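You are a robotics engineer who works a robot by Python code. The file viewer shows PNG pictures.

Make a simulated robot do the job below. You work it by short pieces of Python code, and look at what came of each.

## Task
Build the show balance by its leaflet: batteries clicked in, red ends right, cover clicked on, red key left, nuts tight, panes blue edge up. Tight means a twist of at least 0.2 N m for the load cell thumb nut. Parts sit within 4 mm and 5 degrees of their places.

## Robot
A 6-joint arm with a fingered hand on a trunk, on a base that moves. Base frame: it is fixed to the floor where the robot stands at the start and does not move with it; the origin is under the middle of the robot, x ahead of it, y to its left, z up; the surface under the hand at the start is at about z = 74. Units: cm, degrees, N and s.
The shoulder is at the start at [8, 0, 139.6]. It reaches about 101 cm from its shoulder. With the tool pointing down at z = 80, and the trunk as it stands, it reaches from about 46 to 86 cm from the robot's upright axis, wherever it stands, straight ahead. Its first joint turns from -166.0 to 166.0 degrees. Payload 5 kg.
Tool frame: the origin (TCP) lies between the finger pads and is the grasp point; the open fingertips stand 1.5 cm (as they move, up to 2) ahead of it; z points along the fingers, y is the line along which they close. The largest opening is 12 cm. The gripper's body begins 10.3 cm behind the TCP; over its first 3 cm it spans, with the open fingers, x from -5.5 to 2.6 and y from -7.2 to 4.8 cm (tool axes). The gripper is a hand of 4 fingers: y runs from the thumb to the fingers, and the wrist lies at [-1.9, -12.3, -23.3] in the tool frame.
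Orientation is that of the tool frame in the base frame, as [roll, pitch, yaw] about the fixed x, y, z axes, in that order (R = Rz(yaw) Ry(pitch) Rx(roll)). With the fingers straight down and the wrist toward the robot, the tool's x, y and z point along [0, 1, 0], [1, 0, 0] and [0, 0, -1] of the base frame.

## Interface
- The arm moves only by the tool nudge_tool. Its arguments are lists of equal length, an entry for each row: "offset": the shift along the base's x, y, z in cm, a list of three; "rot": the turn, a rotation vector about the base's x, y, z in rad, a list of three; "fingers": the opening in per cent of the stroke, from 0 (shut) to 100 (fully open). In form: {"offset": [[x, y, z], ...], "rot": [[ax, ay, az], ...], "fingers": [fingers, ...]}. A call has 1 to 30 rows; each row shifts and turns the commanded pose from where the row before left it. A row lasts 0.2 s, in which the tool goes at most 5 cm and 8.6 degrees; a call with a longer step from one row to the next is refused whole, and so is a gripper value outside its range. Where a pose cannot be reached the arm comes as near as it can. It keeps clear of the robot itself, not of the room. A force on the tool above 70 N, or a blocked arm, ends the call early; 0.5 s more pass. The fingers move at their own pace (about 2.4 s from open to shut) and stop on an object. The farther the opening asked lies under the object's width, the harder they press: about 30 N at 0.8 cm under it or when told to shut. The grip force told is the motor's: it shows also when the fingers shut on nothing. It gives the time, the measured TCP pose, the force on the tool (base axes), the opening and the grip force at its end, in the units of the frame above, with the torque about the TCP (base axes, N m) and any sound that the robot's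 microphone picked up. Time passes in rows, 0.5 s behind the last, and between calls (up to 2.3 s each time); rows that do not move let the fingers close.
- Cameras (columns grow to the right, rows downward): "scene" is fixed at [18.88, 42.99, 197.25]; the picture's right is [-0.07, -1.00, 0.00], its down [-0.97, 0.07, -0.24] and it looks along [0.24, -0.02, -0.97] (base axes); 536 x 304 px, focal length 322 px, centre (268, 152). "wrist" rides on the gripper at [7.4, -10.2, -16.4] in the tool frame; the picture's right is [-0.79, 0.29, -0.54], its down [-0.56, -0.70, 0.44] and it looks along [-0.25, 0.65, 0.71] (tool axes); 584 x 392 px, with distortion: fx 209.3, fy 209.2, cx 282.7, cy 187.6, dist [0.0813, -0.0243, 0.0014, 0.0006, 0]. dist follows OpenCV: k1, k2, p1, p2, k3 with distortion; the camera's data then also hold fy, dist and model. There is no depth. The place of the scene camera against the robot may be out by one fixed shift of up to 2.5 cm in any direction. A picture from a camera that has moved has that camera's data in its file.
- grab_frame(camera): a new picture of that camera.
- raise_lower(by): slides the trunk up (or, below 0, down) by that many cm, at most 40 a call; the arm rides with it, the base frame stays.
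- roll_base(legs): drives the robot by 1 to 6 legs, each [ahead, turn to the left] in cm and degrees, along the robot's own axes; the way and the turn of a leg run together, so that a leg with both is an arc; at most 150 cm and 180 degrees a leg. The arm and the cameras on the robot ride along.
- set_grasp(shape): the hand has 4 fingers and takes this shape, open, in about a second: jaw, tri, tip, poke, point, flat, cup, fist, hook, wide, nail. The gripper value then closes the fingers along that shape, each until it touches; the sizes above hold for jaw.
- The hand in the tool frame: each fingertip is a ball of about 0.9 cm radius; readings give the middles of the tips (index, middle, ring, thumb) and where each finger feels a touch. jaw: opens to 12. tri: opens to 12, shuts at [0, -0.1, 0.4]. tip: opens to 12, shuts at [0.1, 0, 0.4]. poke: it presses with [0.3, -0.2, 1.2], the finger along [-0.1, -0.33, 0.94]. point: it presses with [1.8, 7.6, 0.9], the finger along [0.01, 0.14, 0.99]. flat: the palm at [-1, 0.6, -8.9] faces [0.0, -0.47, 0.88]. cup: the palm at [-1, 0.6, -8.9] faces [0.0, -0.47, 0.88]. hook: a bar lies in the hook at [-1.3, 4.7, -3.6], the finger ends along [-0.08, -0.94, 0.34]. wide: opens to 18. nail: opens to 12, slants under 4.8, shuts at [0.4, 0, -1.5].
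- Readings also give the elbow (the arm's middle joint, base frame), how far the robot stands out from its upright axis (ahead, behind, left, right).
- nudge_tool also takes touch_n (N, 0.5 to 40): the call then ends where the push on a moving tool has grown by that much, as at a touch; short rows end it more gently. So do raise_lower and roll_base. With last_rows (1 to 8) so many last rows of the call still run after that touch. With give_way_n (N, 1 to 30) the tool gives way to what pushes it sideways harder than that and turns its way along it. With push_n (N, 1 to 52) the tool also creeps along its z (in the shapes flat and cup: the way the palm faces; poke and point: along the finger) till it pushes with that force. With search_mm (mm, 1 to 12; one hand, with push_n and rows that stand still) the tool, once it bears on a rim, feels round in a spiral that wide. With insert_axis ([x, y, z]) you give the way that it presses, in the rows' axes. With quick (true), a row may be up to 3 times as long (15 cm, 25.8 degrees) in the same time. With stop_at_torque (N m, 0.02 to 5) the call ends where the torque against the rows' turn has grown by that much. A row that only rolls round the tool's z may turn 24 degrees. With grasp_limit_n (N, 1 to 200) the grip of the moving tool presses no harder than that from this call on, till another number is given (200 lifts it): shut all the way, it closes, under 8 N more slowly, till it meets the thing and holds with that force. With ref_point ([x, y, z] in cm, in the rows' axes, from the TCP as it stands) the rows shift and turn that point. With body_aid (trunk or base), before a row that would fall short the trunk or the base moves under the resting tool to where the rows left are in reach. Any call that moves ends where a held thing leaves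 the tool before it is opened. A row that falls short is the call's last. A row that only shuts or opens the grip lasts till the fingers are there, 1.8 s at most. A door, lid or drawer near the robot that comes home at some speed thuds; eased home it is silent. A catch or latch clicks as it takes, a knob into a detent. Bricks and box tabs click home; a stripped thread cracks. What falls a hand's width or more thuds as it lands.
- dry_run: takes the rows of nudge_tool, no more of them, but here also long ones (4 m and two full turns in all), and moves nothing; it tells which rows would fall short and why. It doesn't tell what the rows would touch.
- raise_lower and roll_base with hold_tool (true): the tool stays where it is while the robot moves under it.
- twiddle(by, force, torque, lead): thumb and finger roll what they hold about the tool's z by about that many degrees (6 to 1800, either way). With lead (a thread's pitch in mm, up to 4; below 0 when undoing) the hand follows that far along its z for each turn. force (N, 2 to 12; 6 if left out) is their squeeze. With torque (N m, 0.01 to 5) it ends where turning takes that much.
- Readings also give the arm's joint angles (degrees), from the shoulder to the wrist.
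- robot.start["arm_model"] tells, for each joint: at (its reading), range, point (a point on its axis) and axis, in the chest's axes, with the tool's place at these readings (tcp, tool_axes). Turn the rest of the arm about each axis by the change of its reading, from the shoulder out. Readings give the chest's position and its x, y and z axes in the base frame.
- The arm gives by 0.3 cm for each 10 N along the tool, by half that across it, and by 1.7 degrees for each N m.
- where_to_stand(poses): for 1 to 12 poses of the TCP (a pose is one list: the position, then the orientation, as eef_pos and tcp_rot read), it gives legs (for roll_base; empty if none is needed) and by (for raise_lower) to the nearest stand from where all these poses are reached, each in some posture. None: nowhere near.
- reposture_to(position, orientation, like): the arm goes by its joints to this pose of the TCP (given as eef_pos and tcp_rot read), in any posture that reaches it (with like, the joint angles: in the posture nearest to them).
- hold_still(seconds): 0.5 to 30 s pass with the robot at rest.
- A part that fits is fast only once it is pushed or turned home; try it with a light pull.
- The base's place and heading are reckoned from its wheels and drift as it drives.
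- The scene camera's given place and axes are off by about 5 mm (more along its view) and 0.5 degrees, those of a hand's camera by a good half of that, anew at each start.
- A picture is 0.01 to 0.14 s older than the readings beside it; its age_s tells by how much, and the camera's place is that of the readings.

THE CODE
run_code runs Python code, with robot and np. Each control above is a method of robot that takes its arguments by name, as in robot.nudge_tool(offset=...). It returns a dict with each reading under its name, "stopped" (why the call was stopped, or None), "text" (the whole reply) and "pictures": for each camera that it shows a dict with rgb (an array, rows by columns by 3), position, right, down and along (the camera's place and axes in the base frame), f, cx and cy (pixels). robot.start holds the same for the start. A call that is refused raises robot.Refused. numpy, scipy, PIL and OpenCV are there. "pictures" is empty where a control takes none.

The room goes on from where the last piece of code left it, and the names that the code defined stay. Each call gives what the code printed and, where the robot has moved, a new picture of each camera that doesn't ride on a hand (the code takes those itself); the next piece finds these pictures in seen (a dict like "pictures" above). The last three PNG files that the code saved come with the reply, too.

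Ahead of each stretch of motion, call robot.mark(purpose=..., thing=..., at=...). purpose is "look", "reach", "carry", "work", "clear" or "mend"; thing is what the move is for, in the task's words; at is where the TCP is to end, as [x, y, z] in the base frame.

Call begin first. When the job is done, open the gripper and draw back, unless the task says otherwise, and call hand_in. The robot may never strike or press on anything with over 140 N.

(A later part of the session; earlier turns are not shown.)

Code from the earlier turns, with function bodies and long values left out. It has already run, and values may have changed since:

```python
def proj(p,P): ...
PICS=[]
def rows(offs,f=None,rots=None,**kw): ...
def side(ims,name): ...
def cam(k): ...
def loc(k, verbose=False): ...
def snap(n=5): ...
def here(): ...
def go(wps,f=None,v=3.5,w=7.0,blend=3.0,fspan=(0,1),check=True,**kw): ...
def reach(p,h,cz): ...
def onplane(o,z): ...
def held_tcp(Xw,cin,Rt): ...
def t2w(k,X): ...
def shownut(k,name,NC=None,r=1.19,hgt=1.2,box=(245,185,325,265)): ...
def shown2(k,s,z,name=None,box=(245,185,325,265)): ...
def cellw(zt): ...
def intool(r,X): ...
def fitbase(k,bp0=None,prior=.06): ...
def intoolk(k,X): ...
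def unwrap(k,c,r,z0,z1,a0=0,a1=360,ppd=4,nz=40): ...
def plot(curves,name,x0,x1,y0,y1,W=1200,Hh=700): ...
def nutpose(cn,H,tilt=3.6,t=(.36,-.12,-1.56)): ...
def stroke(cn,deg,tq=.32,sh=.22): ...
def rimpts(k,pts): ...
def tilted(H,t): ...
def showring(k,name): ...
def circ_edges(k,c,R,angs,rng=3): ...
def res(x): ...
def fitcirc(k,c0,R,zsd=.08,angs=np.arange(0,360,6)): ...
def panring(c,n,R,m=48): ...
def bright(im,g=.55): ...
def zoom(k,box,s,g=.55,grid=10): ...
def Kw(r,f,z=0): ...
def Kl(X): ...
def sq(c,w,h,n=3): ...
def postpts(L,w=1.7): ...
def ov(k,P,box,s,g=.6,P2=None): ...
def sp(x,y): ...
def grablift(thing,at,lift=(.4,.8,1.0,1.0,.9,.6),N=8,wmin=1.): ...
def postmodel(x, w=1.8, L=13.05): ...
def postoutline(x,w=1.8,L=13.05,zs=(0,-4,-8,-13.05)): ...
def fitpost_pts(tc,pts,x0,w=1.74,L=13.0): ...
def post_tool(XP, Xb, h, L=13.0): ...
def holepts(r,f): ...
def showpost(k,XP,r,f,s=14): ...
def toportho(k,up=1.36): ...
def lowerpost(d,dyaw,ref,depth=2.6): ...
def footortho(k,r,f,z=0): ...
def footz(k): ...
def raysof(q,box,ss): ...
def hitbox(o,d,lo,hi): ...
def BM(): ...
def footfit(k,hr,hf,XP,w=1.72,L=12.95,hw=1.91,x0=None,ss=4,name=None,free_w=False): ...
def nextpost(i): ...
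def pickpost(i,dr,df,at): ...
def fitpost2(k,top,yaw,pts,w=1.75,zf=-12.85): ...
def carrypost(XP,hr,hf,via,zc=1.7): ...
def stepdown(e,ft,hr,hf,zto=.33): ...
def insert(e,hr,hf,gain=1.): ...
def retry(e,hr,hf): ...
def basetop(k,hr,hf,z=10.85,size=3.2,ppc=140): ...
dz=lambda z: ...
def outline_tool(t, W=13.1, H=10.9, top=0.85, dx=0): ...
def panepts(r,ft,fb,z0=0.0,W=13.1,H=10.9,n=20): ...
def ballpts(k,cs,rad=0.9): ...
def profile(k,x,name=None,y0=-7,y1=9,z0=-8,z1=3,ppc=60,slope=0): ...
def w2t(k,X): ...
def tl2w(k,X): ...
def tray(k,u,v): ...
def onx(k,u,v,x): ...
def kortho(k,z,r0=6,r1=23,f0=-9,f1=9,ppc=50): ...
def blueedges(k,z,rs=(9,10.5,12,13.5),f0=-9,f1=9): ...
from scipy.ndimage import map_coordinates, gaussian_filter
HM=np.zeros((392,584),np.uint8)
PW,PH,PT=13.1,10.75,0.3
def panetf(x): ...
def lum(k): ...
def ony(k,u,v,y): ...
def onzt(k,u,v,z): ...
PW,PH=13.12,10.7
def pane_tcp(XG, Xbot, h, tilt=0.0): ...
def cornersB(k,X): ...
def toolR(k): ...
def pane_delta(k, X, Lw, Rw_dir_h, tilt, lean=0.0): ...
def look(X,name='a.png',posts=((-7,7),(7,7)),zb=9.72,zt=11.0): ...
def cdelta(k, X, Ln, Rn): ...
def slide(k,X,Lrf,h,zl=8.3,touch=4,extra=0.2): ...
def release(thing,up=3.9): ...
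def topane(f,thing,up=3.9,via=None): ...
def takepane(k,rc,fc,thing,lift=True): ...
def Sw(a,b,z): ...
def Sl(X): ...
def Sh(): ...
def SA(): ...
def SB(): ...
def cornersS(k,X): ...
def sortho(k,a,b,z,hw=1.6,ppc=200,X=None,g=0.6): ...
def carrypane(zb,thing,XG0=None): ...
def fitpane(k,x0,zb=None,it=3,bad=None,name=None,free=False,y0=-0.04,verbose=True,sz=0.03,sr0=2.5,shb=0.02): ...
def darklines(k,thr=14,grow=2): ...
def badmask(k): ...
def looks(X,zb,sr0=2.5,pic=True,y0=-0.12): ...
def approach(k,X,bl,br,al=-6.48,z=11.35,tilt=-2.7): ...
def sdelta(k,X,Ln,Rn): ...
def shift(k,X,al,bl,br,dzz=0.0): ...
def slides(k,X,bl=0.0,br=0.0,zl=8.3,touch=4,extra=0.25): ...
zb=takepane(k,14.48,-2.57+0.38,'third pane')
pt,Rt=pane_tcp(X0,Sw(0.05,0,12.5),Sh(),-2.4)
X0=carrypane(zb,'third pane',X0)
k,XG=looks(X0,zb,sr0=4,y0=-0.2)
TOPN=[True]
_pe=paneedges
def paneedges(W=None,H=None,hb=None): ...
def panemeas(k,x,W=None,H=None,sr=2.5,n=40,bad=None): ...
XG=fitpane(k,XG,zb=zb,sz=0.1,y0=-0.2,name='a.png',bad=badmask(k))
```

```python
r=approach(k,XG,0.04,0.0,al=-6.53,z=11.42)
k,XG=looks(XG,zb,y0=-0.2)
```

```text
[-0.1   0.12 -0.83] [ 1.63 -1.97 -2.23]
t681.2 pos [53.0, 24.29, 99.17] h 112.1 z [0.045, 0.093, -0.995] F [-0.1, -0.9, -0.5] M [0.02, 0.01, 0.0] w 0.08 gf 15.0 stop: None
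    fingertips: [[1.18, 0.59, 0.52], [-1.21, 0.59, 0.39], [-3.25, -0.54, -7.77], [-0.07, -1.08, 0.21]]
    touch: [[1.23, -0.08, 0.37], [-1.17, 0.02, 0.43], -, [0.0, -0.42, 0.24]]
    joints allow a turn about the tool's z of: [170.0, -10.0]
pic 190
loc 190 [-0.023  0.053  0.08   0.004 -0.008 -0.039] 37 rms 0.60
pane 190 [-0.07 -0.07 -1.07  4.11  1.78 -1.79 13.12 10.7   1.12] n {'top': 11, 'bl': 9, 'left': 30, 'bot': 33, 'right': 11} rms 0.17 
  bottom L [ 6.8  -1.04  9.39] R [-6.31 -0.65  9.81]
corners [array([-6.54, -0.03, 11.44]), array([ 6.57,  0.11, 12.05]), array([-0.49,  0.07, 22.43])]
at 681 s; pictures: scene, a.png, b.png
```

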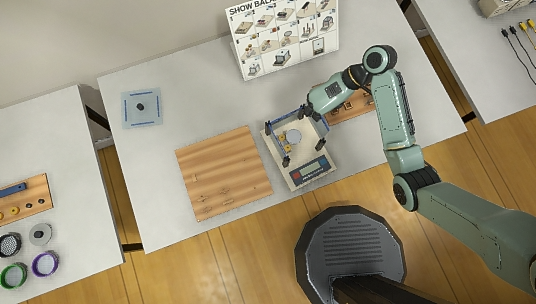

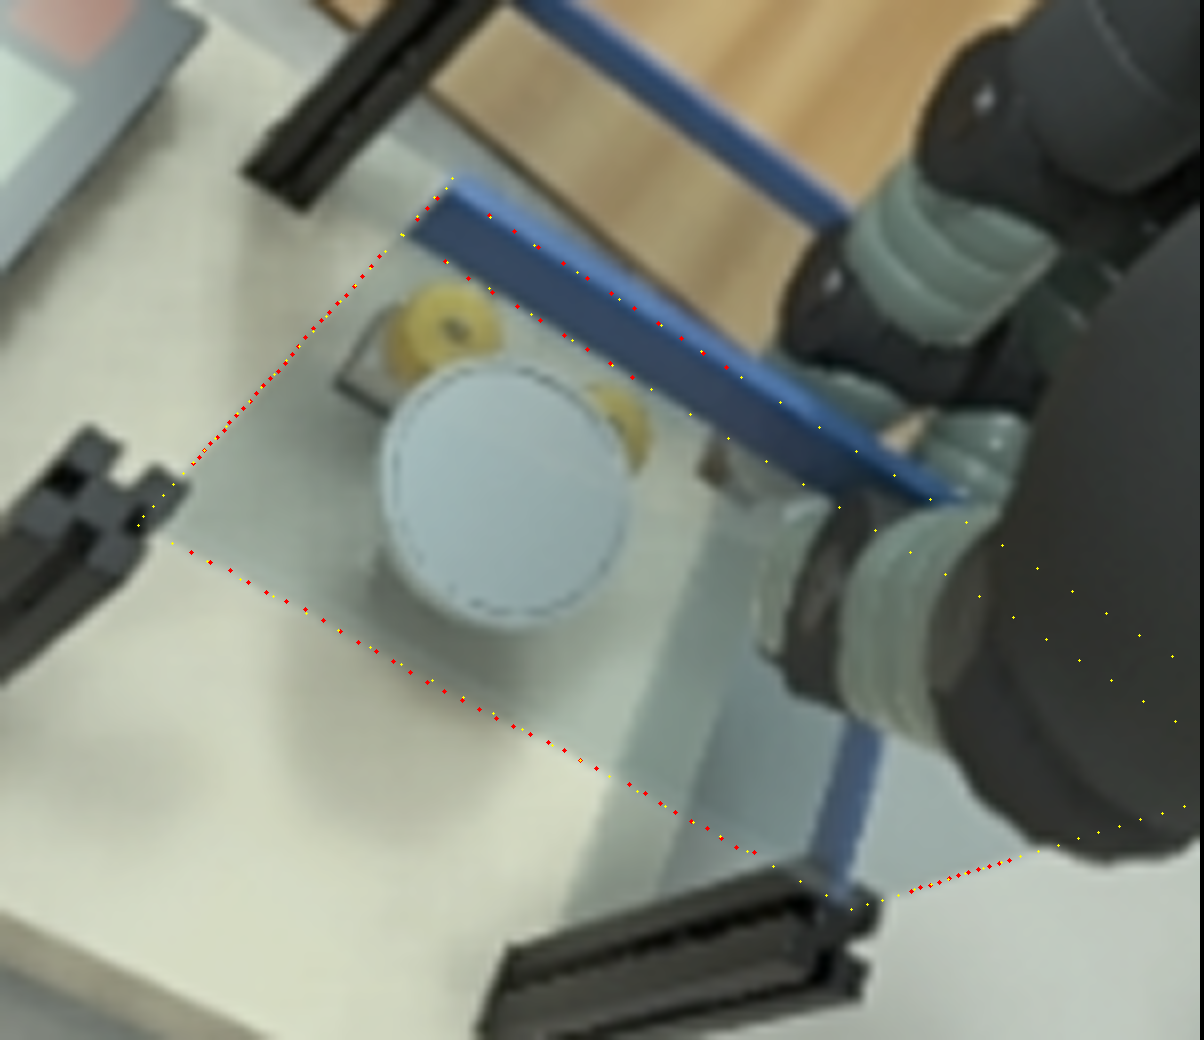

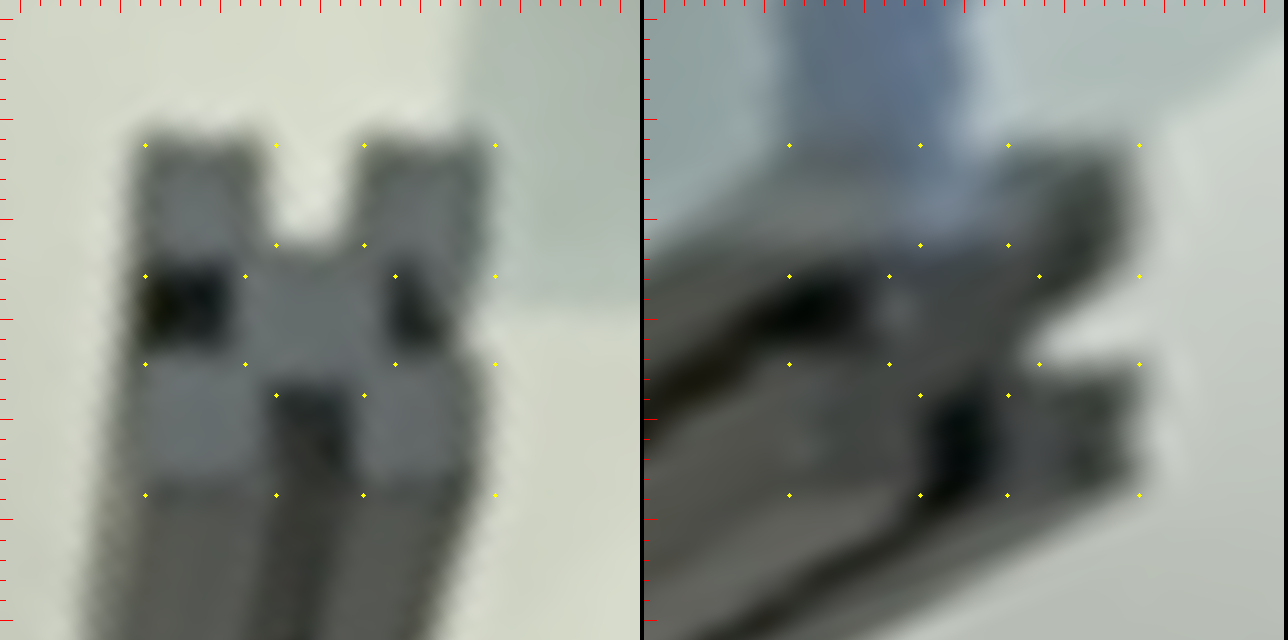

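```python
r=shift(k,XG,-6.55,0.05,0.01,dzz=-0.2)
k,XG=looks(XG,zb,y0=-0.2,pic=False)
```

```text
[-0.   -0.01 -0.2 ] [ 0.03  0.01 -0.78]
t681.8 pos [53.0, 24.46, 99.13] h 111.5 z [0.047, 0.091, -0.995] F [0.4, 0.2, 0.3] M [0.02, -0.03, -0.01] w 0.08 gf 14.4 stop: None
    fingertips: [[1.18, 0.59, 0.52], [-1.21, 0.59, 0.39], [-3.25, -0.54, -7.77], [-0.07, -1.08, 0.21]]
    touch: [[1.21, -0.18, 0.46], [-1.16, -0.05, 0.46], -, [-0.04, -0.38, 0.31]]
    joints allow a turn about the tool's z of: [170.0, -20.0]
pic 191
loc 191 [-0.035 -0.055  0.056 -0.035  0.013 -0.012] 34 rms 0.62
pane 191 [-0.11 -0.07 -1.06  4.05  1.75 -1.54 13.12 10.7   1.12] n {'top': 11, 'bl': 9, 'left': 30, 'bot': 33, 'right': 10} rms 0.18 
  bottom L [ 6.76 -1.    9.4 ] R [-6.34 -0.66  9.81]
corners [array([-6.52,  0.07, 11.21]), array([ 6.59,  0.02, 11.82]), array([-0.46,  0.1 , 22.2 ])]
at 682 s; pictures: scene, b.png
```

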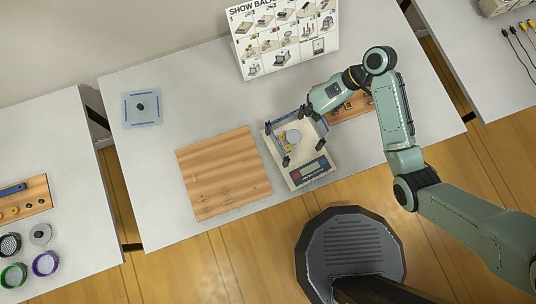

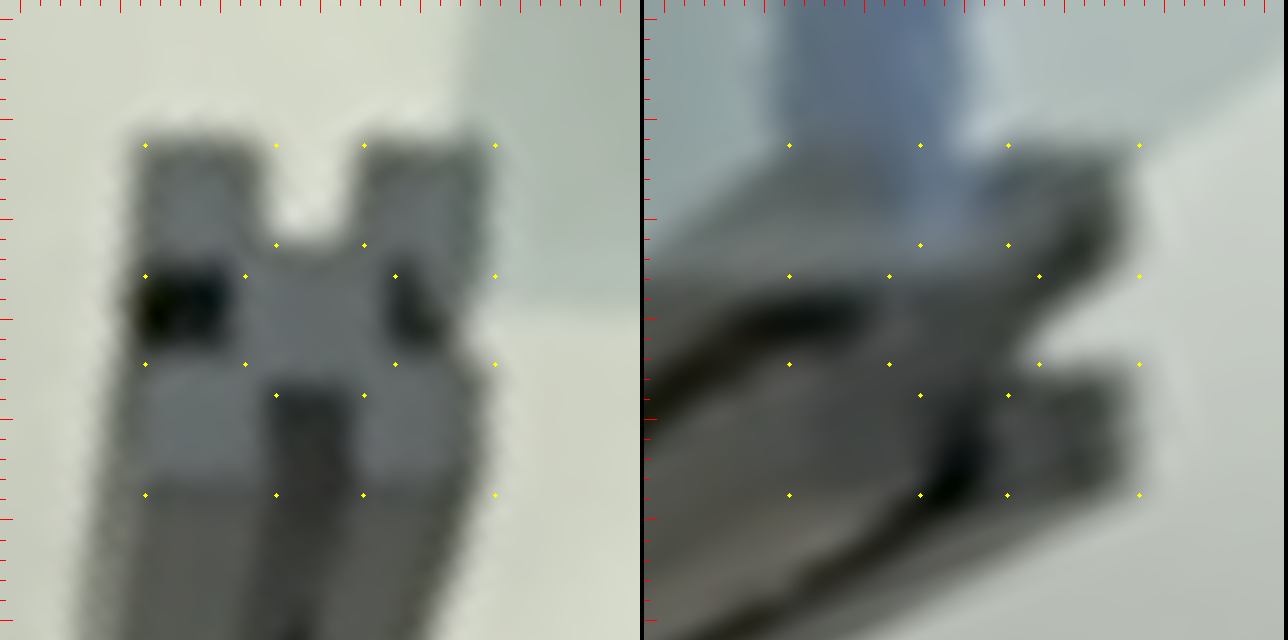

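```python
offs=[dz(-0.15)-0.015*SB()]+[dz(-0.15)]*2+[dz(-0.08)-0.08*SA()]*2+[dz(-0.15)]*5
r=rows(offs,0,touch_n=2.5)
k,XG=looks(XG,zb,y0=-0.2)
```

```text
t684.1 pos [52.71, 24.16, 97.74] h 111.5 z [0.047, 0.091, -0.995] F [0.1, 0.3, -0.9] M [0.0, -0.01, 0.0] w 0.08 gf 14.1 stop: None
    fingertips: [[1.18, 0.59, 0.52], [-1.21, 0.59, 0.39], [-3.25, -0.54, -7.77], [-0.02, -1.04, 0.22]]
    touch: [[1.19, -0.16, 0.41], [-1.16, 0.01, 0.43], -, [0.0, -0.31, 0.29]]
    joints allow a turn about the tool's z of: [180.0, -20.0]
pic 192
loc 192 [ 0.056  0.009 -0.042 -0.011 -0.047  0.055] 31 rms 0.75
pane 192 [-0.1  -0.05 -1.12  3.86  1.4  -1.35 13.12 10.7   1.1 ] n {'top': 11, 'bl': 9, 'left': 25, 'bot': 32, 'right': 4} rms 0.13 
  bottom L [ 6.71 -0.92  9.39] R [-6.4  -0.63  9.72]
corners [array([-6.67,  0.02,  9.8 ]), array([ 6.43, -0.06, 10.5 ]), array([-0.7 ,  0.  , 20.83])]
at 684 s; pictures: scene, a.png, b.png
```

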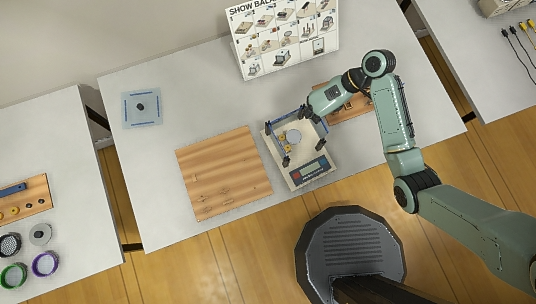

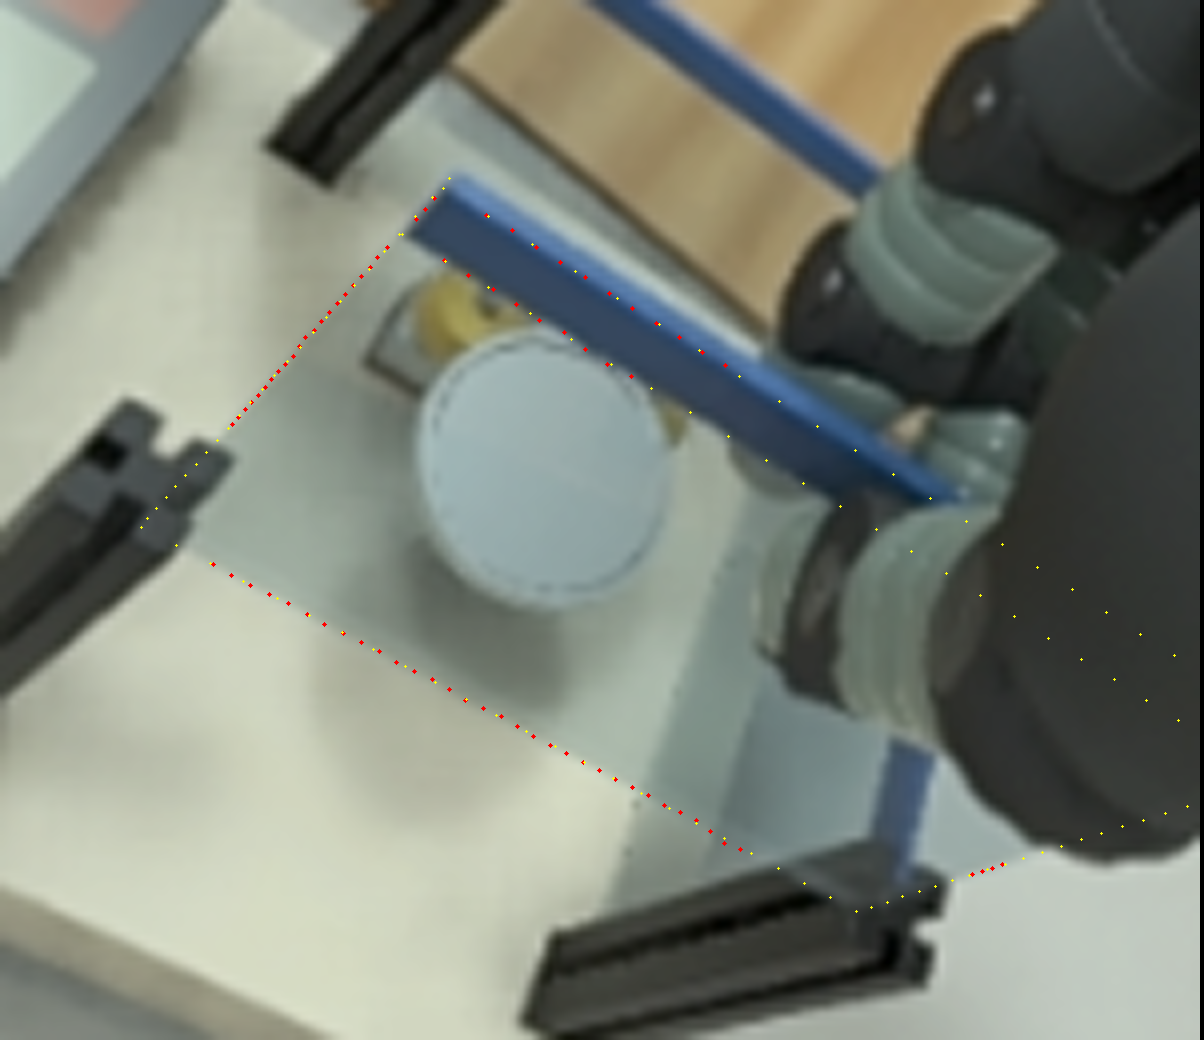

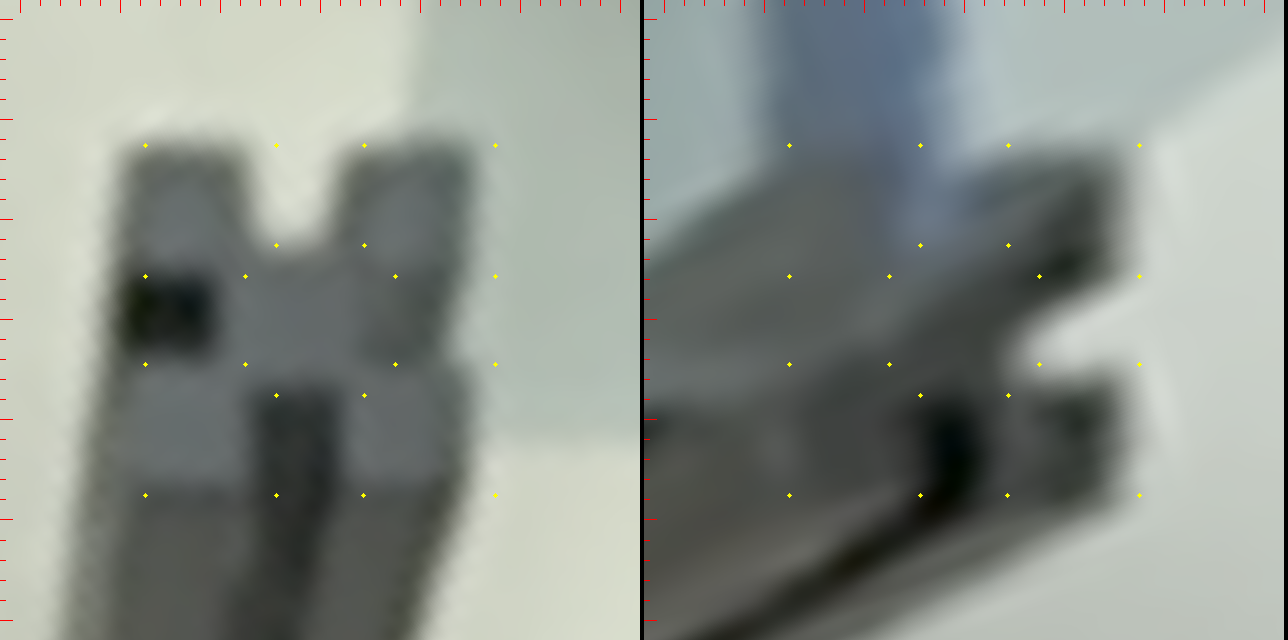

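```python
r=slides(k,XG,bl=0.02,br=-0.02)
snap(7);k=len(PICS)-1;loc(k)
print('TCP over base',Sl(toolR(k)[0]))
side([zoom(k,(160,150,340,310),6,g=0.8)],'a.png')
side([sortho(k,a,0,11.0) for a in (-7,7)],'b.png')
```

```text
[ 0.59  0.25 -1.83] [-1.12  2.88  0.18]
t689.6 pos [53.45, 24.55, 87.67] h 111.3 z [0.001, 0.073, -0.997] F [0.3, 0.6, 0.7] M [-0.02, 0.02, -0.03] w 0.02 gf 14.7 stop: stopped in row 25: the force on the tool changed by as much as was asked; the commanded pose now lies on the row's line, as far along as the tool got
    fingertips: [[1.06, 0.52, 0.53], [-1.16, 0.55, 0.4], [-3.25, -0.54, -7.77], [0.07, -1.17, 0.29]]
    touch: [[1.13, -0.08, 0.47], [-1.12, -0.05, 0.37], -, [-0.04, -0.44, 0.35]]
    joints allow a turn about the tool's z of: [250.0, -80.0]
    stopped in row 25: the force on the tool changed by as much as was asked; the commanded pose now lies on the row's line, as far along as the tool got
pic 193
loc 193 [-0.061  0.017 -0.01  -0.014  0.001  0.004] 22 rms 0.49
TCP over base [-0.018  0.236  9.693]
at 690 s; pictures: scene, a.png, b.png
```

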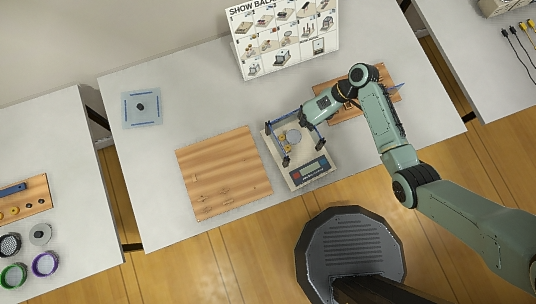

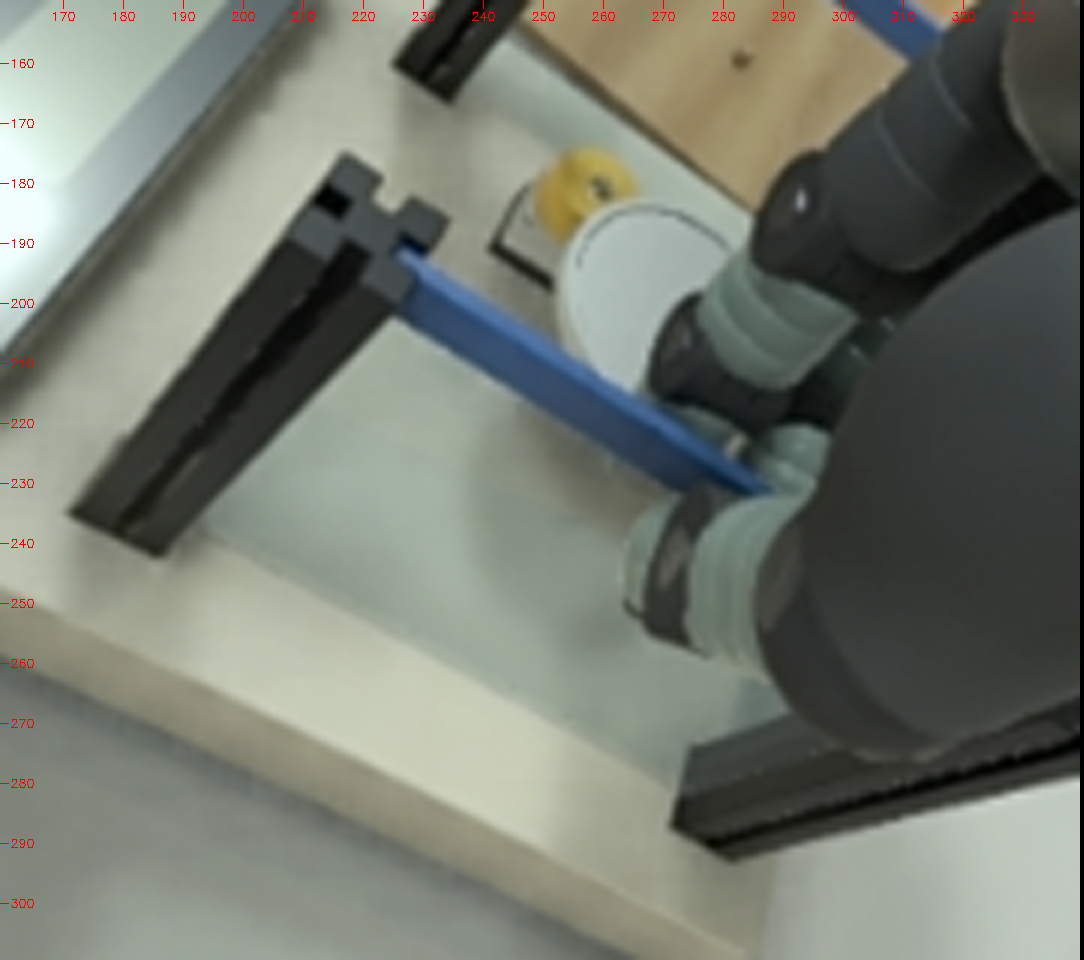

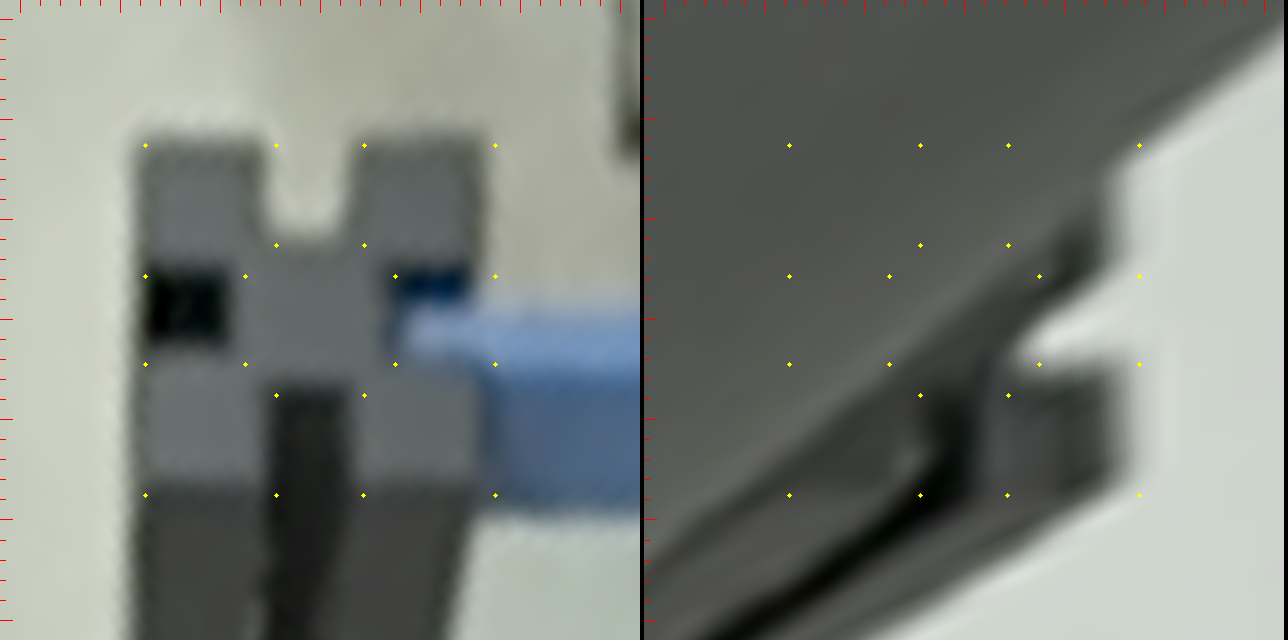

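```python
release('third pane')
k=topane(-6.05,'fourth pane')
```

```text
t691.2 pos [53.46, 24.54, 87.63] h 111.3 z [0.001, 0.073, -0.997] F [0.2, 0.4, 1.3] M [-0.03, -0.02, -0.01] w 1.54 gf 0.1 stop: None
    mean force: [0.01, 0.14, 0.54]
    fingertips: [[1.15, 1.66, 0.45], [-1.18, 1.74, 0.52], [-3.22, -0.84, -6.56], [0.03, -1.98, 0.41]]
    joints allow a turn about the tool's z of: [250.0, -80.0]
t692.5 pos [53.3, 24.43, 91.5] h 111.3 z [0.003, 0.074, -0.997] F [0.9, -0.3, -0.2] M [-0.02, -0.01, 0.01] w 1.53 gf 0.0 stop: None
    fingertips: [[1.15, 1.66, 0.45], [-1.18, 1.74, 0.52], [-3.22, -0.84, -6.56], [0.03, -1.98, 0.41]]
    joints allow a turn about the tool's z of: [190.0, -50.0]
pic 194
t696.8 pos [66.43, -5.54, 87.58] h 17.0 z [-0.004, 0.006, -1.0] F [0.3, -0.6, -0.1] M [-0.03, 0.0, 0.0] w 1.53 gf 0.0 stop: None
    fingertips: [[1.15, 1.66, 0.45], [-1.18, 1.74, 0.52], [-3.22, -0.84, -6.56], [0.03, -1.98, 0.41]]
    joints allow a turn about the tool's z of: [140.0, -70.0]
pic 195
[14.407 -5.991 12.796] [[1.15, 1.66, 0.45], [-1.18, 1.74, 0.52], [-3.22, -0.84, -6.56], [0.03, -1.98, 0.41]]
9 -6.88+ -6.18-
10.5 -6.9+ -6.18-
12 -6.9+ -6.16-
13.5 -6.9+ -6.2-
at 697 s; pictures: scene, a.png, w.png
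```

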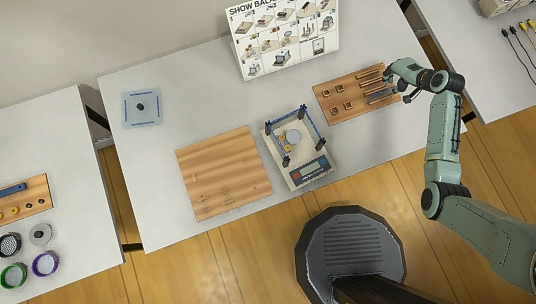

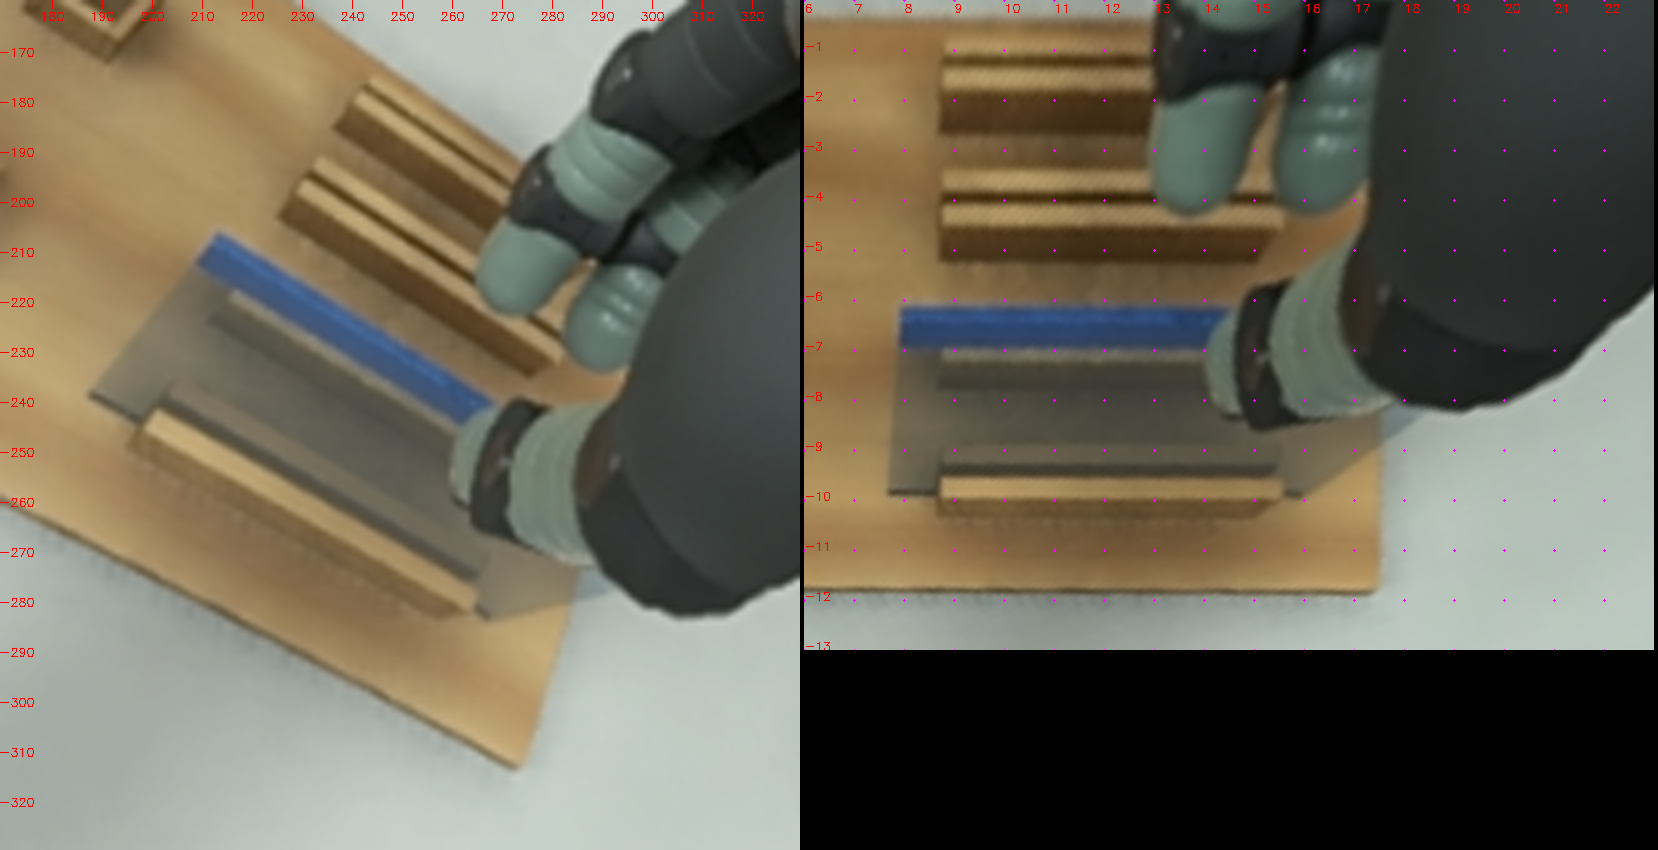

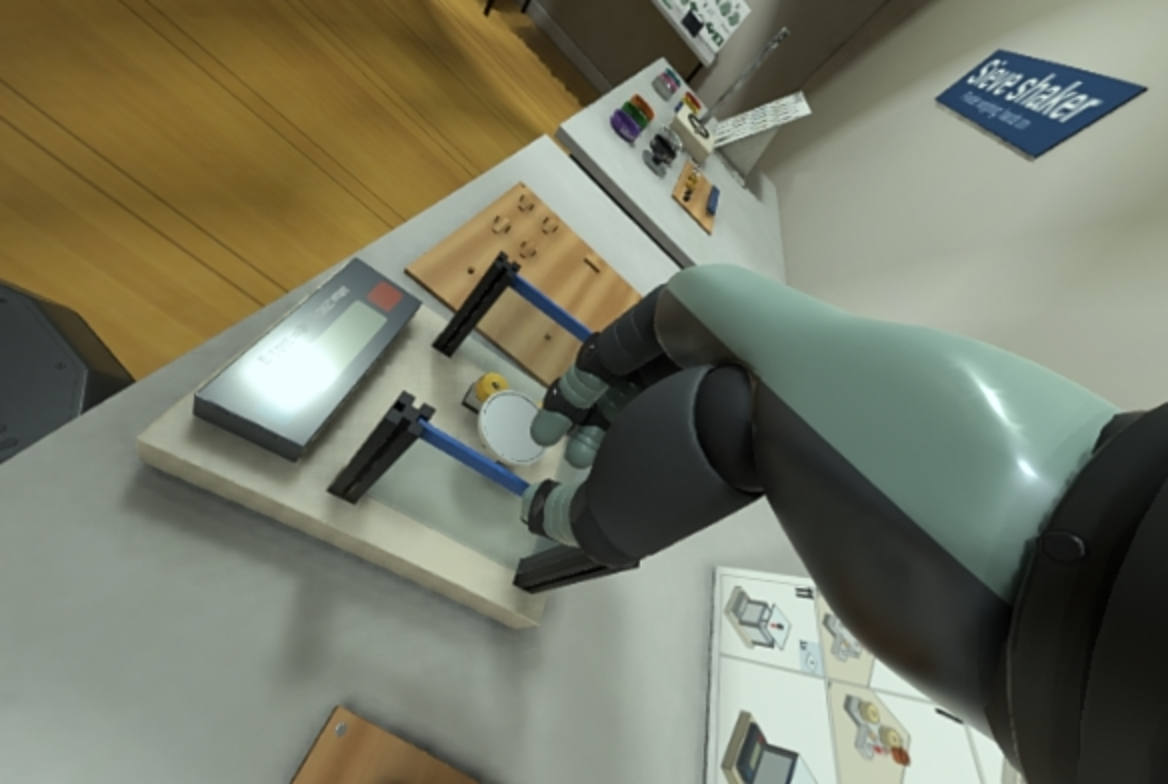

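```python
zb=takepane(k,14.47,-6.31+0.1,'fourth pane')
SIDE=dict(o=(0,-7),q=0)
X0=np.array([0.0,-0.1,(zb or 9.7)-PH,3.4,0.0,0.0,PW,PH])
pt,Rt=pane_tcp(X0,Sw(0.05,0,12.5),Sh(),-2.4)
print(pt,reach(pt+dz(1.2),23,150.2),reach(pt-dz(12.5),23,150.2))
```

```text
[-0.166 -0.138  0.   ] 3.0956287890809513
t698.6 pos [66.3, -5.78, 84.55] h 17.0 z [-0.003, 0.004, -1.0] F [0.0, 0.5, -0.4] M [-0.02, -0.02, 0.01] w 1.53 gf 0.0 stop: None
    fingertips: [[1.15, 1.66, 0.45], [-1.18, 1.74, 0.52], [-3.22, -0.84, -6.56], [0.03, -1.98, 0.41]]
    joints allow a turn about the tool's z of: [130.0, -60.0]
t700.3 pos [66.3, -5.77, 84.54] h 16.9 z [-0.001, 0.003, -1.0] F [-0.4, 0.3, -0.3] M [0.03, 0.0, 0.01] w 0.0 gf 14.7 stop: None
    mean force: [0.19, 0.11, 0.17]
    fingertips: [[1.07, 0.72, 0.54], [-1.21, 0.78, 0.36], [-3.3, -0.65, -7.4], [0.06, -0.8, 0.29]]
    touch: [[1.12, 0.1, 0.56], [-1.17, 0.16, 0.45], -, [-0.03, -0.26, 0.26]]
    joints allow a turn about the tool's z of: [130.0, -60.0]
pic 196
zb 9.752204299074691
[ 44.361  28.464 100.215] (124, -87, 0.0, True) (105, -64, 0.0, True)
at 700 s; pictures: scene, a.png
```

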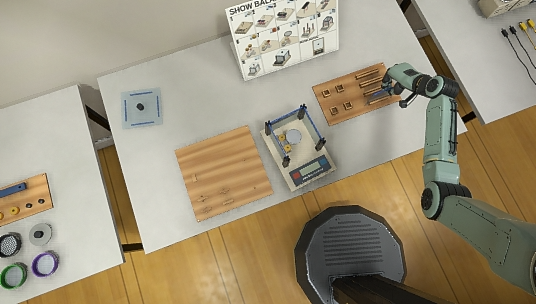

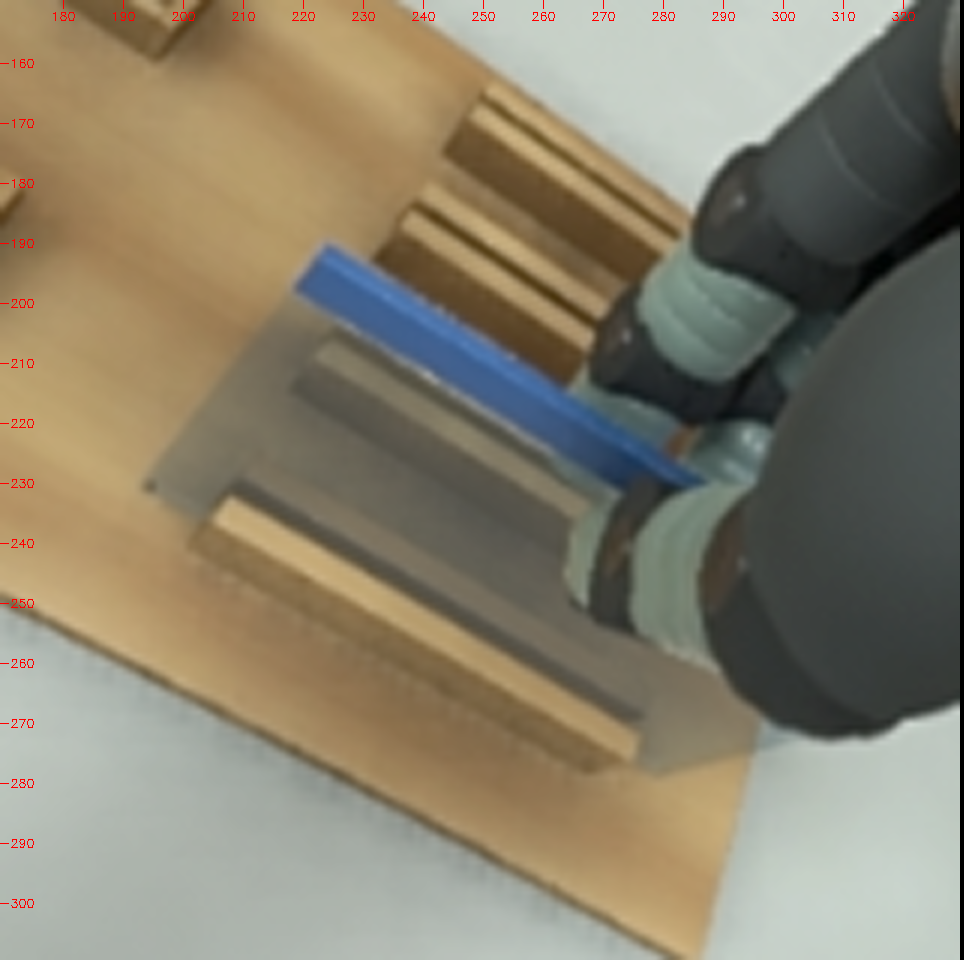

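```python
TOPN[0]=False
p0,R0=here()
robot.mark(purpose='carry',thing='fourth pane',at=(pt-dz(12.5)).round(1).tolist())
r=rows([dz(0.4),dz(0.8),dz(1.2)],0)
w2=p0+(pt-p0)*0.5; w2[2]=pt[2]+1.2
r=go([(p0+dz(7.0),R0),(w2,Rt),(pt+dz(1.0),Rt),(pt,Rt)],f=0,v=3.0,w=6.0,blend=2.0)
X0[0]=0.15
k,XG=looks(X0,zb,sr0=4,y0=-0.07)
```

```text
t701.3 pos [66.26, -5.78, 86.95] h 17.0 z [-0.002, 0.005, -1.0] F [-0.1, -0.3, 0.5] M [-0.02, -0.02, 0.01] w 0.0 gf 15.0 stop: None
    fingertips: [[1.07, 0.72, 0.54], [-1.13, 0.71, 0.38], [-3.26, -0.48, -7.79], [0.06, -0.8, 0.29]]
    touch: [[1.13, 0.03, 0.49], [-1.2, 0.15, 0.35], -, [0.04, -0.14, 0.36]]
    joints allow a turn about the tool's z of: [140.0, -70.0]
t705.5 pos [44.4, 28.57, 99.99] h 23.0 z [0.069, -0.016, -0.997] F [-0.8, 0.2, -1.2] M [-0.02, -0.01, -0.01] w 0.0 gf 14.4 stop: None
    fingertips: [[1.07, 0.72, 0.54], [-1.13, 0.71, 0.38], [-3.26, -0.48, -7.79], [0.06, -0.8, 0.29]]
    touch: [[1.13, 0.07, 0.45], [-1.24, 0.12, 0.34], -, [0.0, -0.17, 0.46]]
    joints allow a turn about the tool's z of: [60.0, -100.0]
pic 197
loc 197 [ 0.059 -0.008  0.031 -0.019 -0.015 -0.036] 44 rms 0.31
pane 197 [ 0.12  0.11 -0.95  4.02 -0.03 -2.81 13.12 10.7   1.1 ] n {'top': 12, 'bl': 13, 'left': 33, 'bot': 26, 'right': 5} rms 0.14 
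  bottom L [ 6.65 -0.96  9.72] R [-6.46 -0.32  9.74]
corners [array([-6.5 , -0.18, 12.18]), array([ 6.59,  0.43, 12.76]), array([-0.43,  0.26, 23.16])]
at 706 s; pictures: scene, a.png, b.png
```

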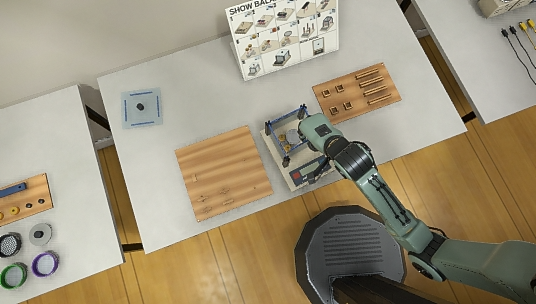

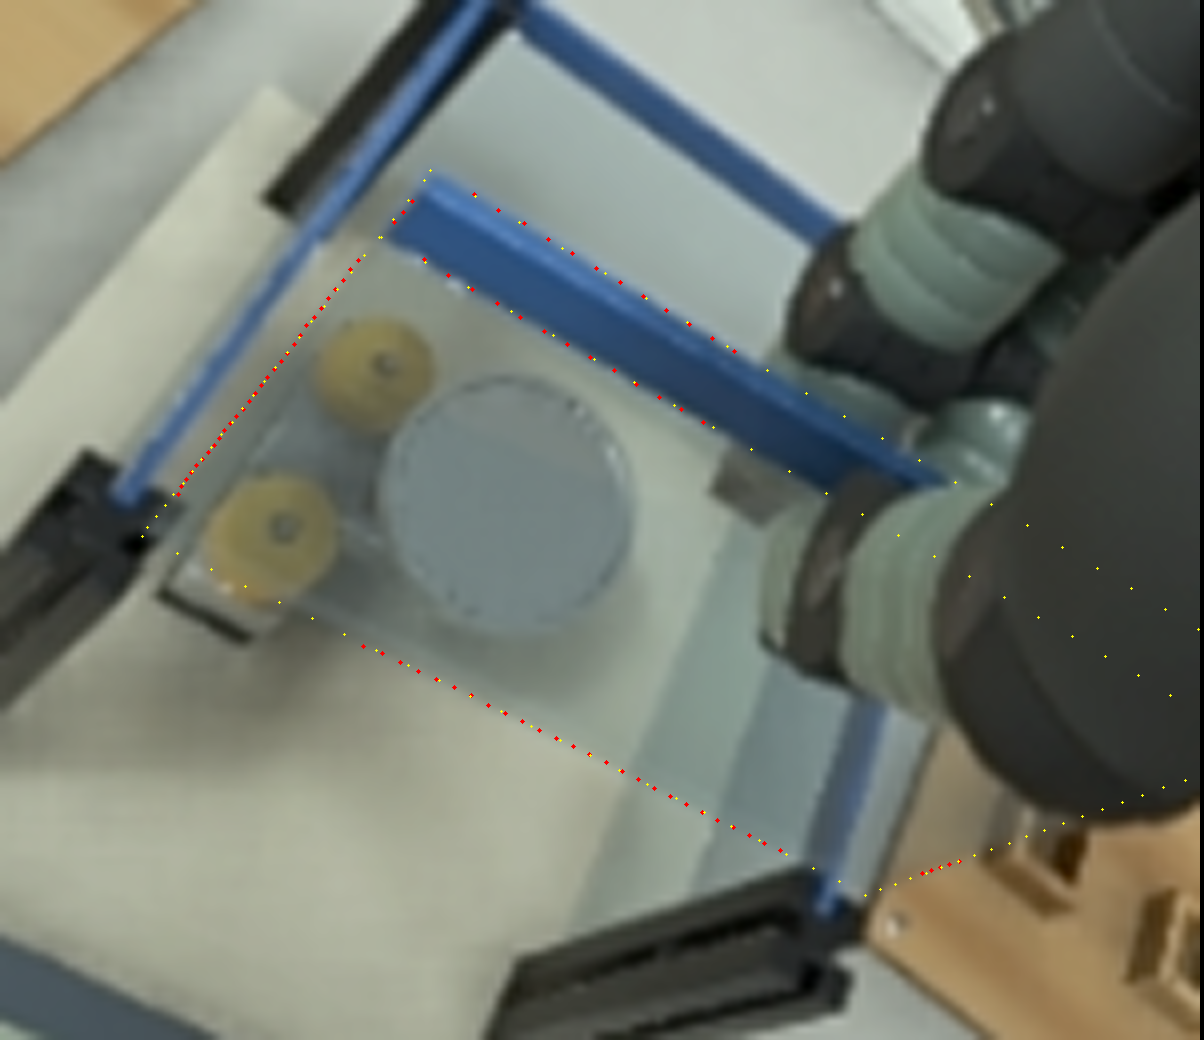

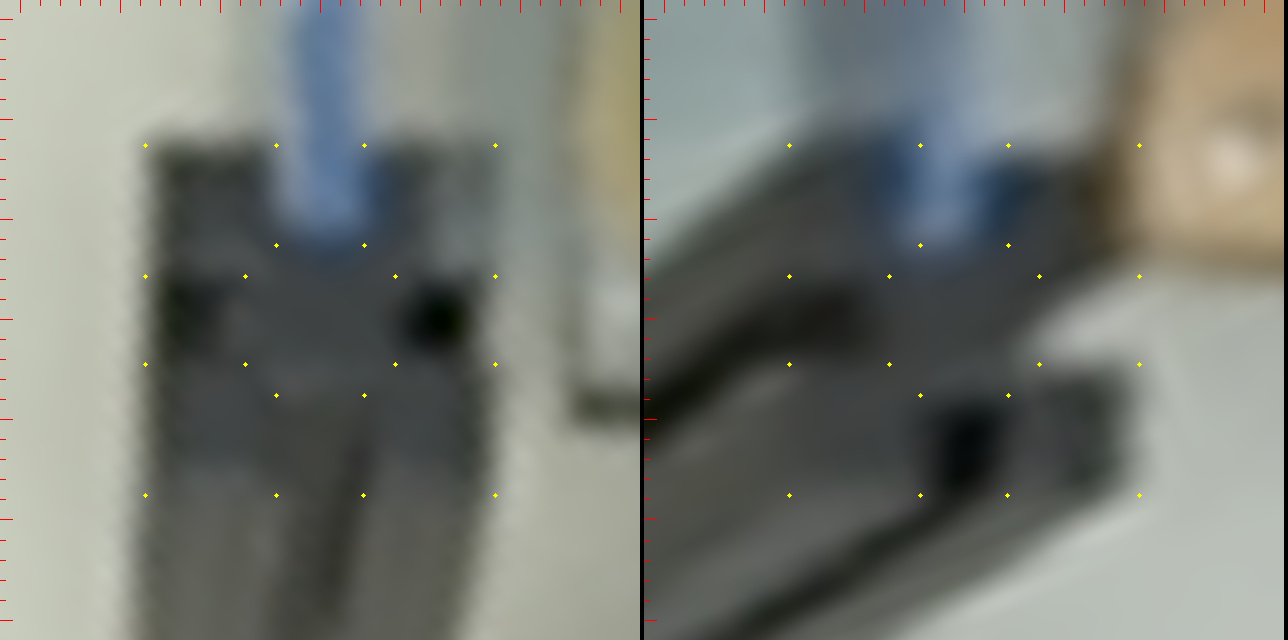

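```python
r=approach(k,XG,0.02,0.0,al=-6.5,z=11.42)
k,XG=looks(XG,zb,y0=-0.05)
```

```text
[-0.23 -0.08 -0.74] [ 0.17 -0.84 -2.72]
t706.7 pos [44.18, 28.35, 99.33] h 20.2 z [0.088, -0.012, -0.996] F [0.8, -0.6, -0.1] M [0.02, -0.01, -0.02] w 0.0 gf 14.2 stop: None
    fingertips: [[1.1, 0.61, 0.45], [-1.18, 0.85, 0.43], [-3.26, -0.48, -7.79], [0.06, -0.8, 0.29]]
    touch: [[1.11, 0.05, 0.53], [-1.18, 0.24, 0.33], -, [-0.02, -0.16, 0.32]]
    joints allow a turn about the tool's z of: [60.0, -100.0]
pic 198
loc 198 [-0.028  0.02   0.041 -0.015  0.015 -0.066] 46 rms 0.43
pane 198 [ 0.14  0.09 -0.96  4.21 -0.27 -2.93 13.12 10.7   1.09] n {'top': 12, 'bl': 13, 'left': 26, 'bot': 25, 'right': 6} rms 0.21 
  bottom L [ 6.62 -1.03  9.73] R [-6.48 -0.36  9.69]
corners [array([-6.5 ,  0.05, 11.46]), array([ 6.6 ,  0.01, 12.1 ]), array([-0.48,  0.01, 22.47])]
at 707 s; pictures: scene, a.png, b.png
```

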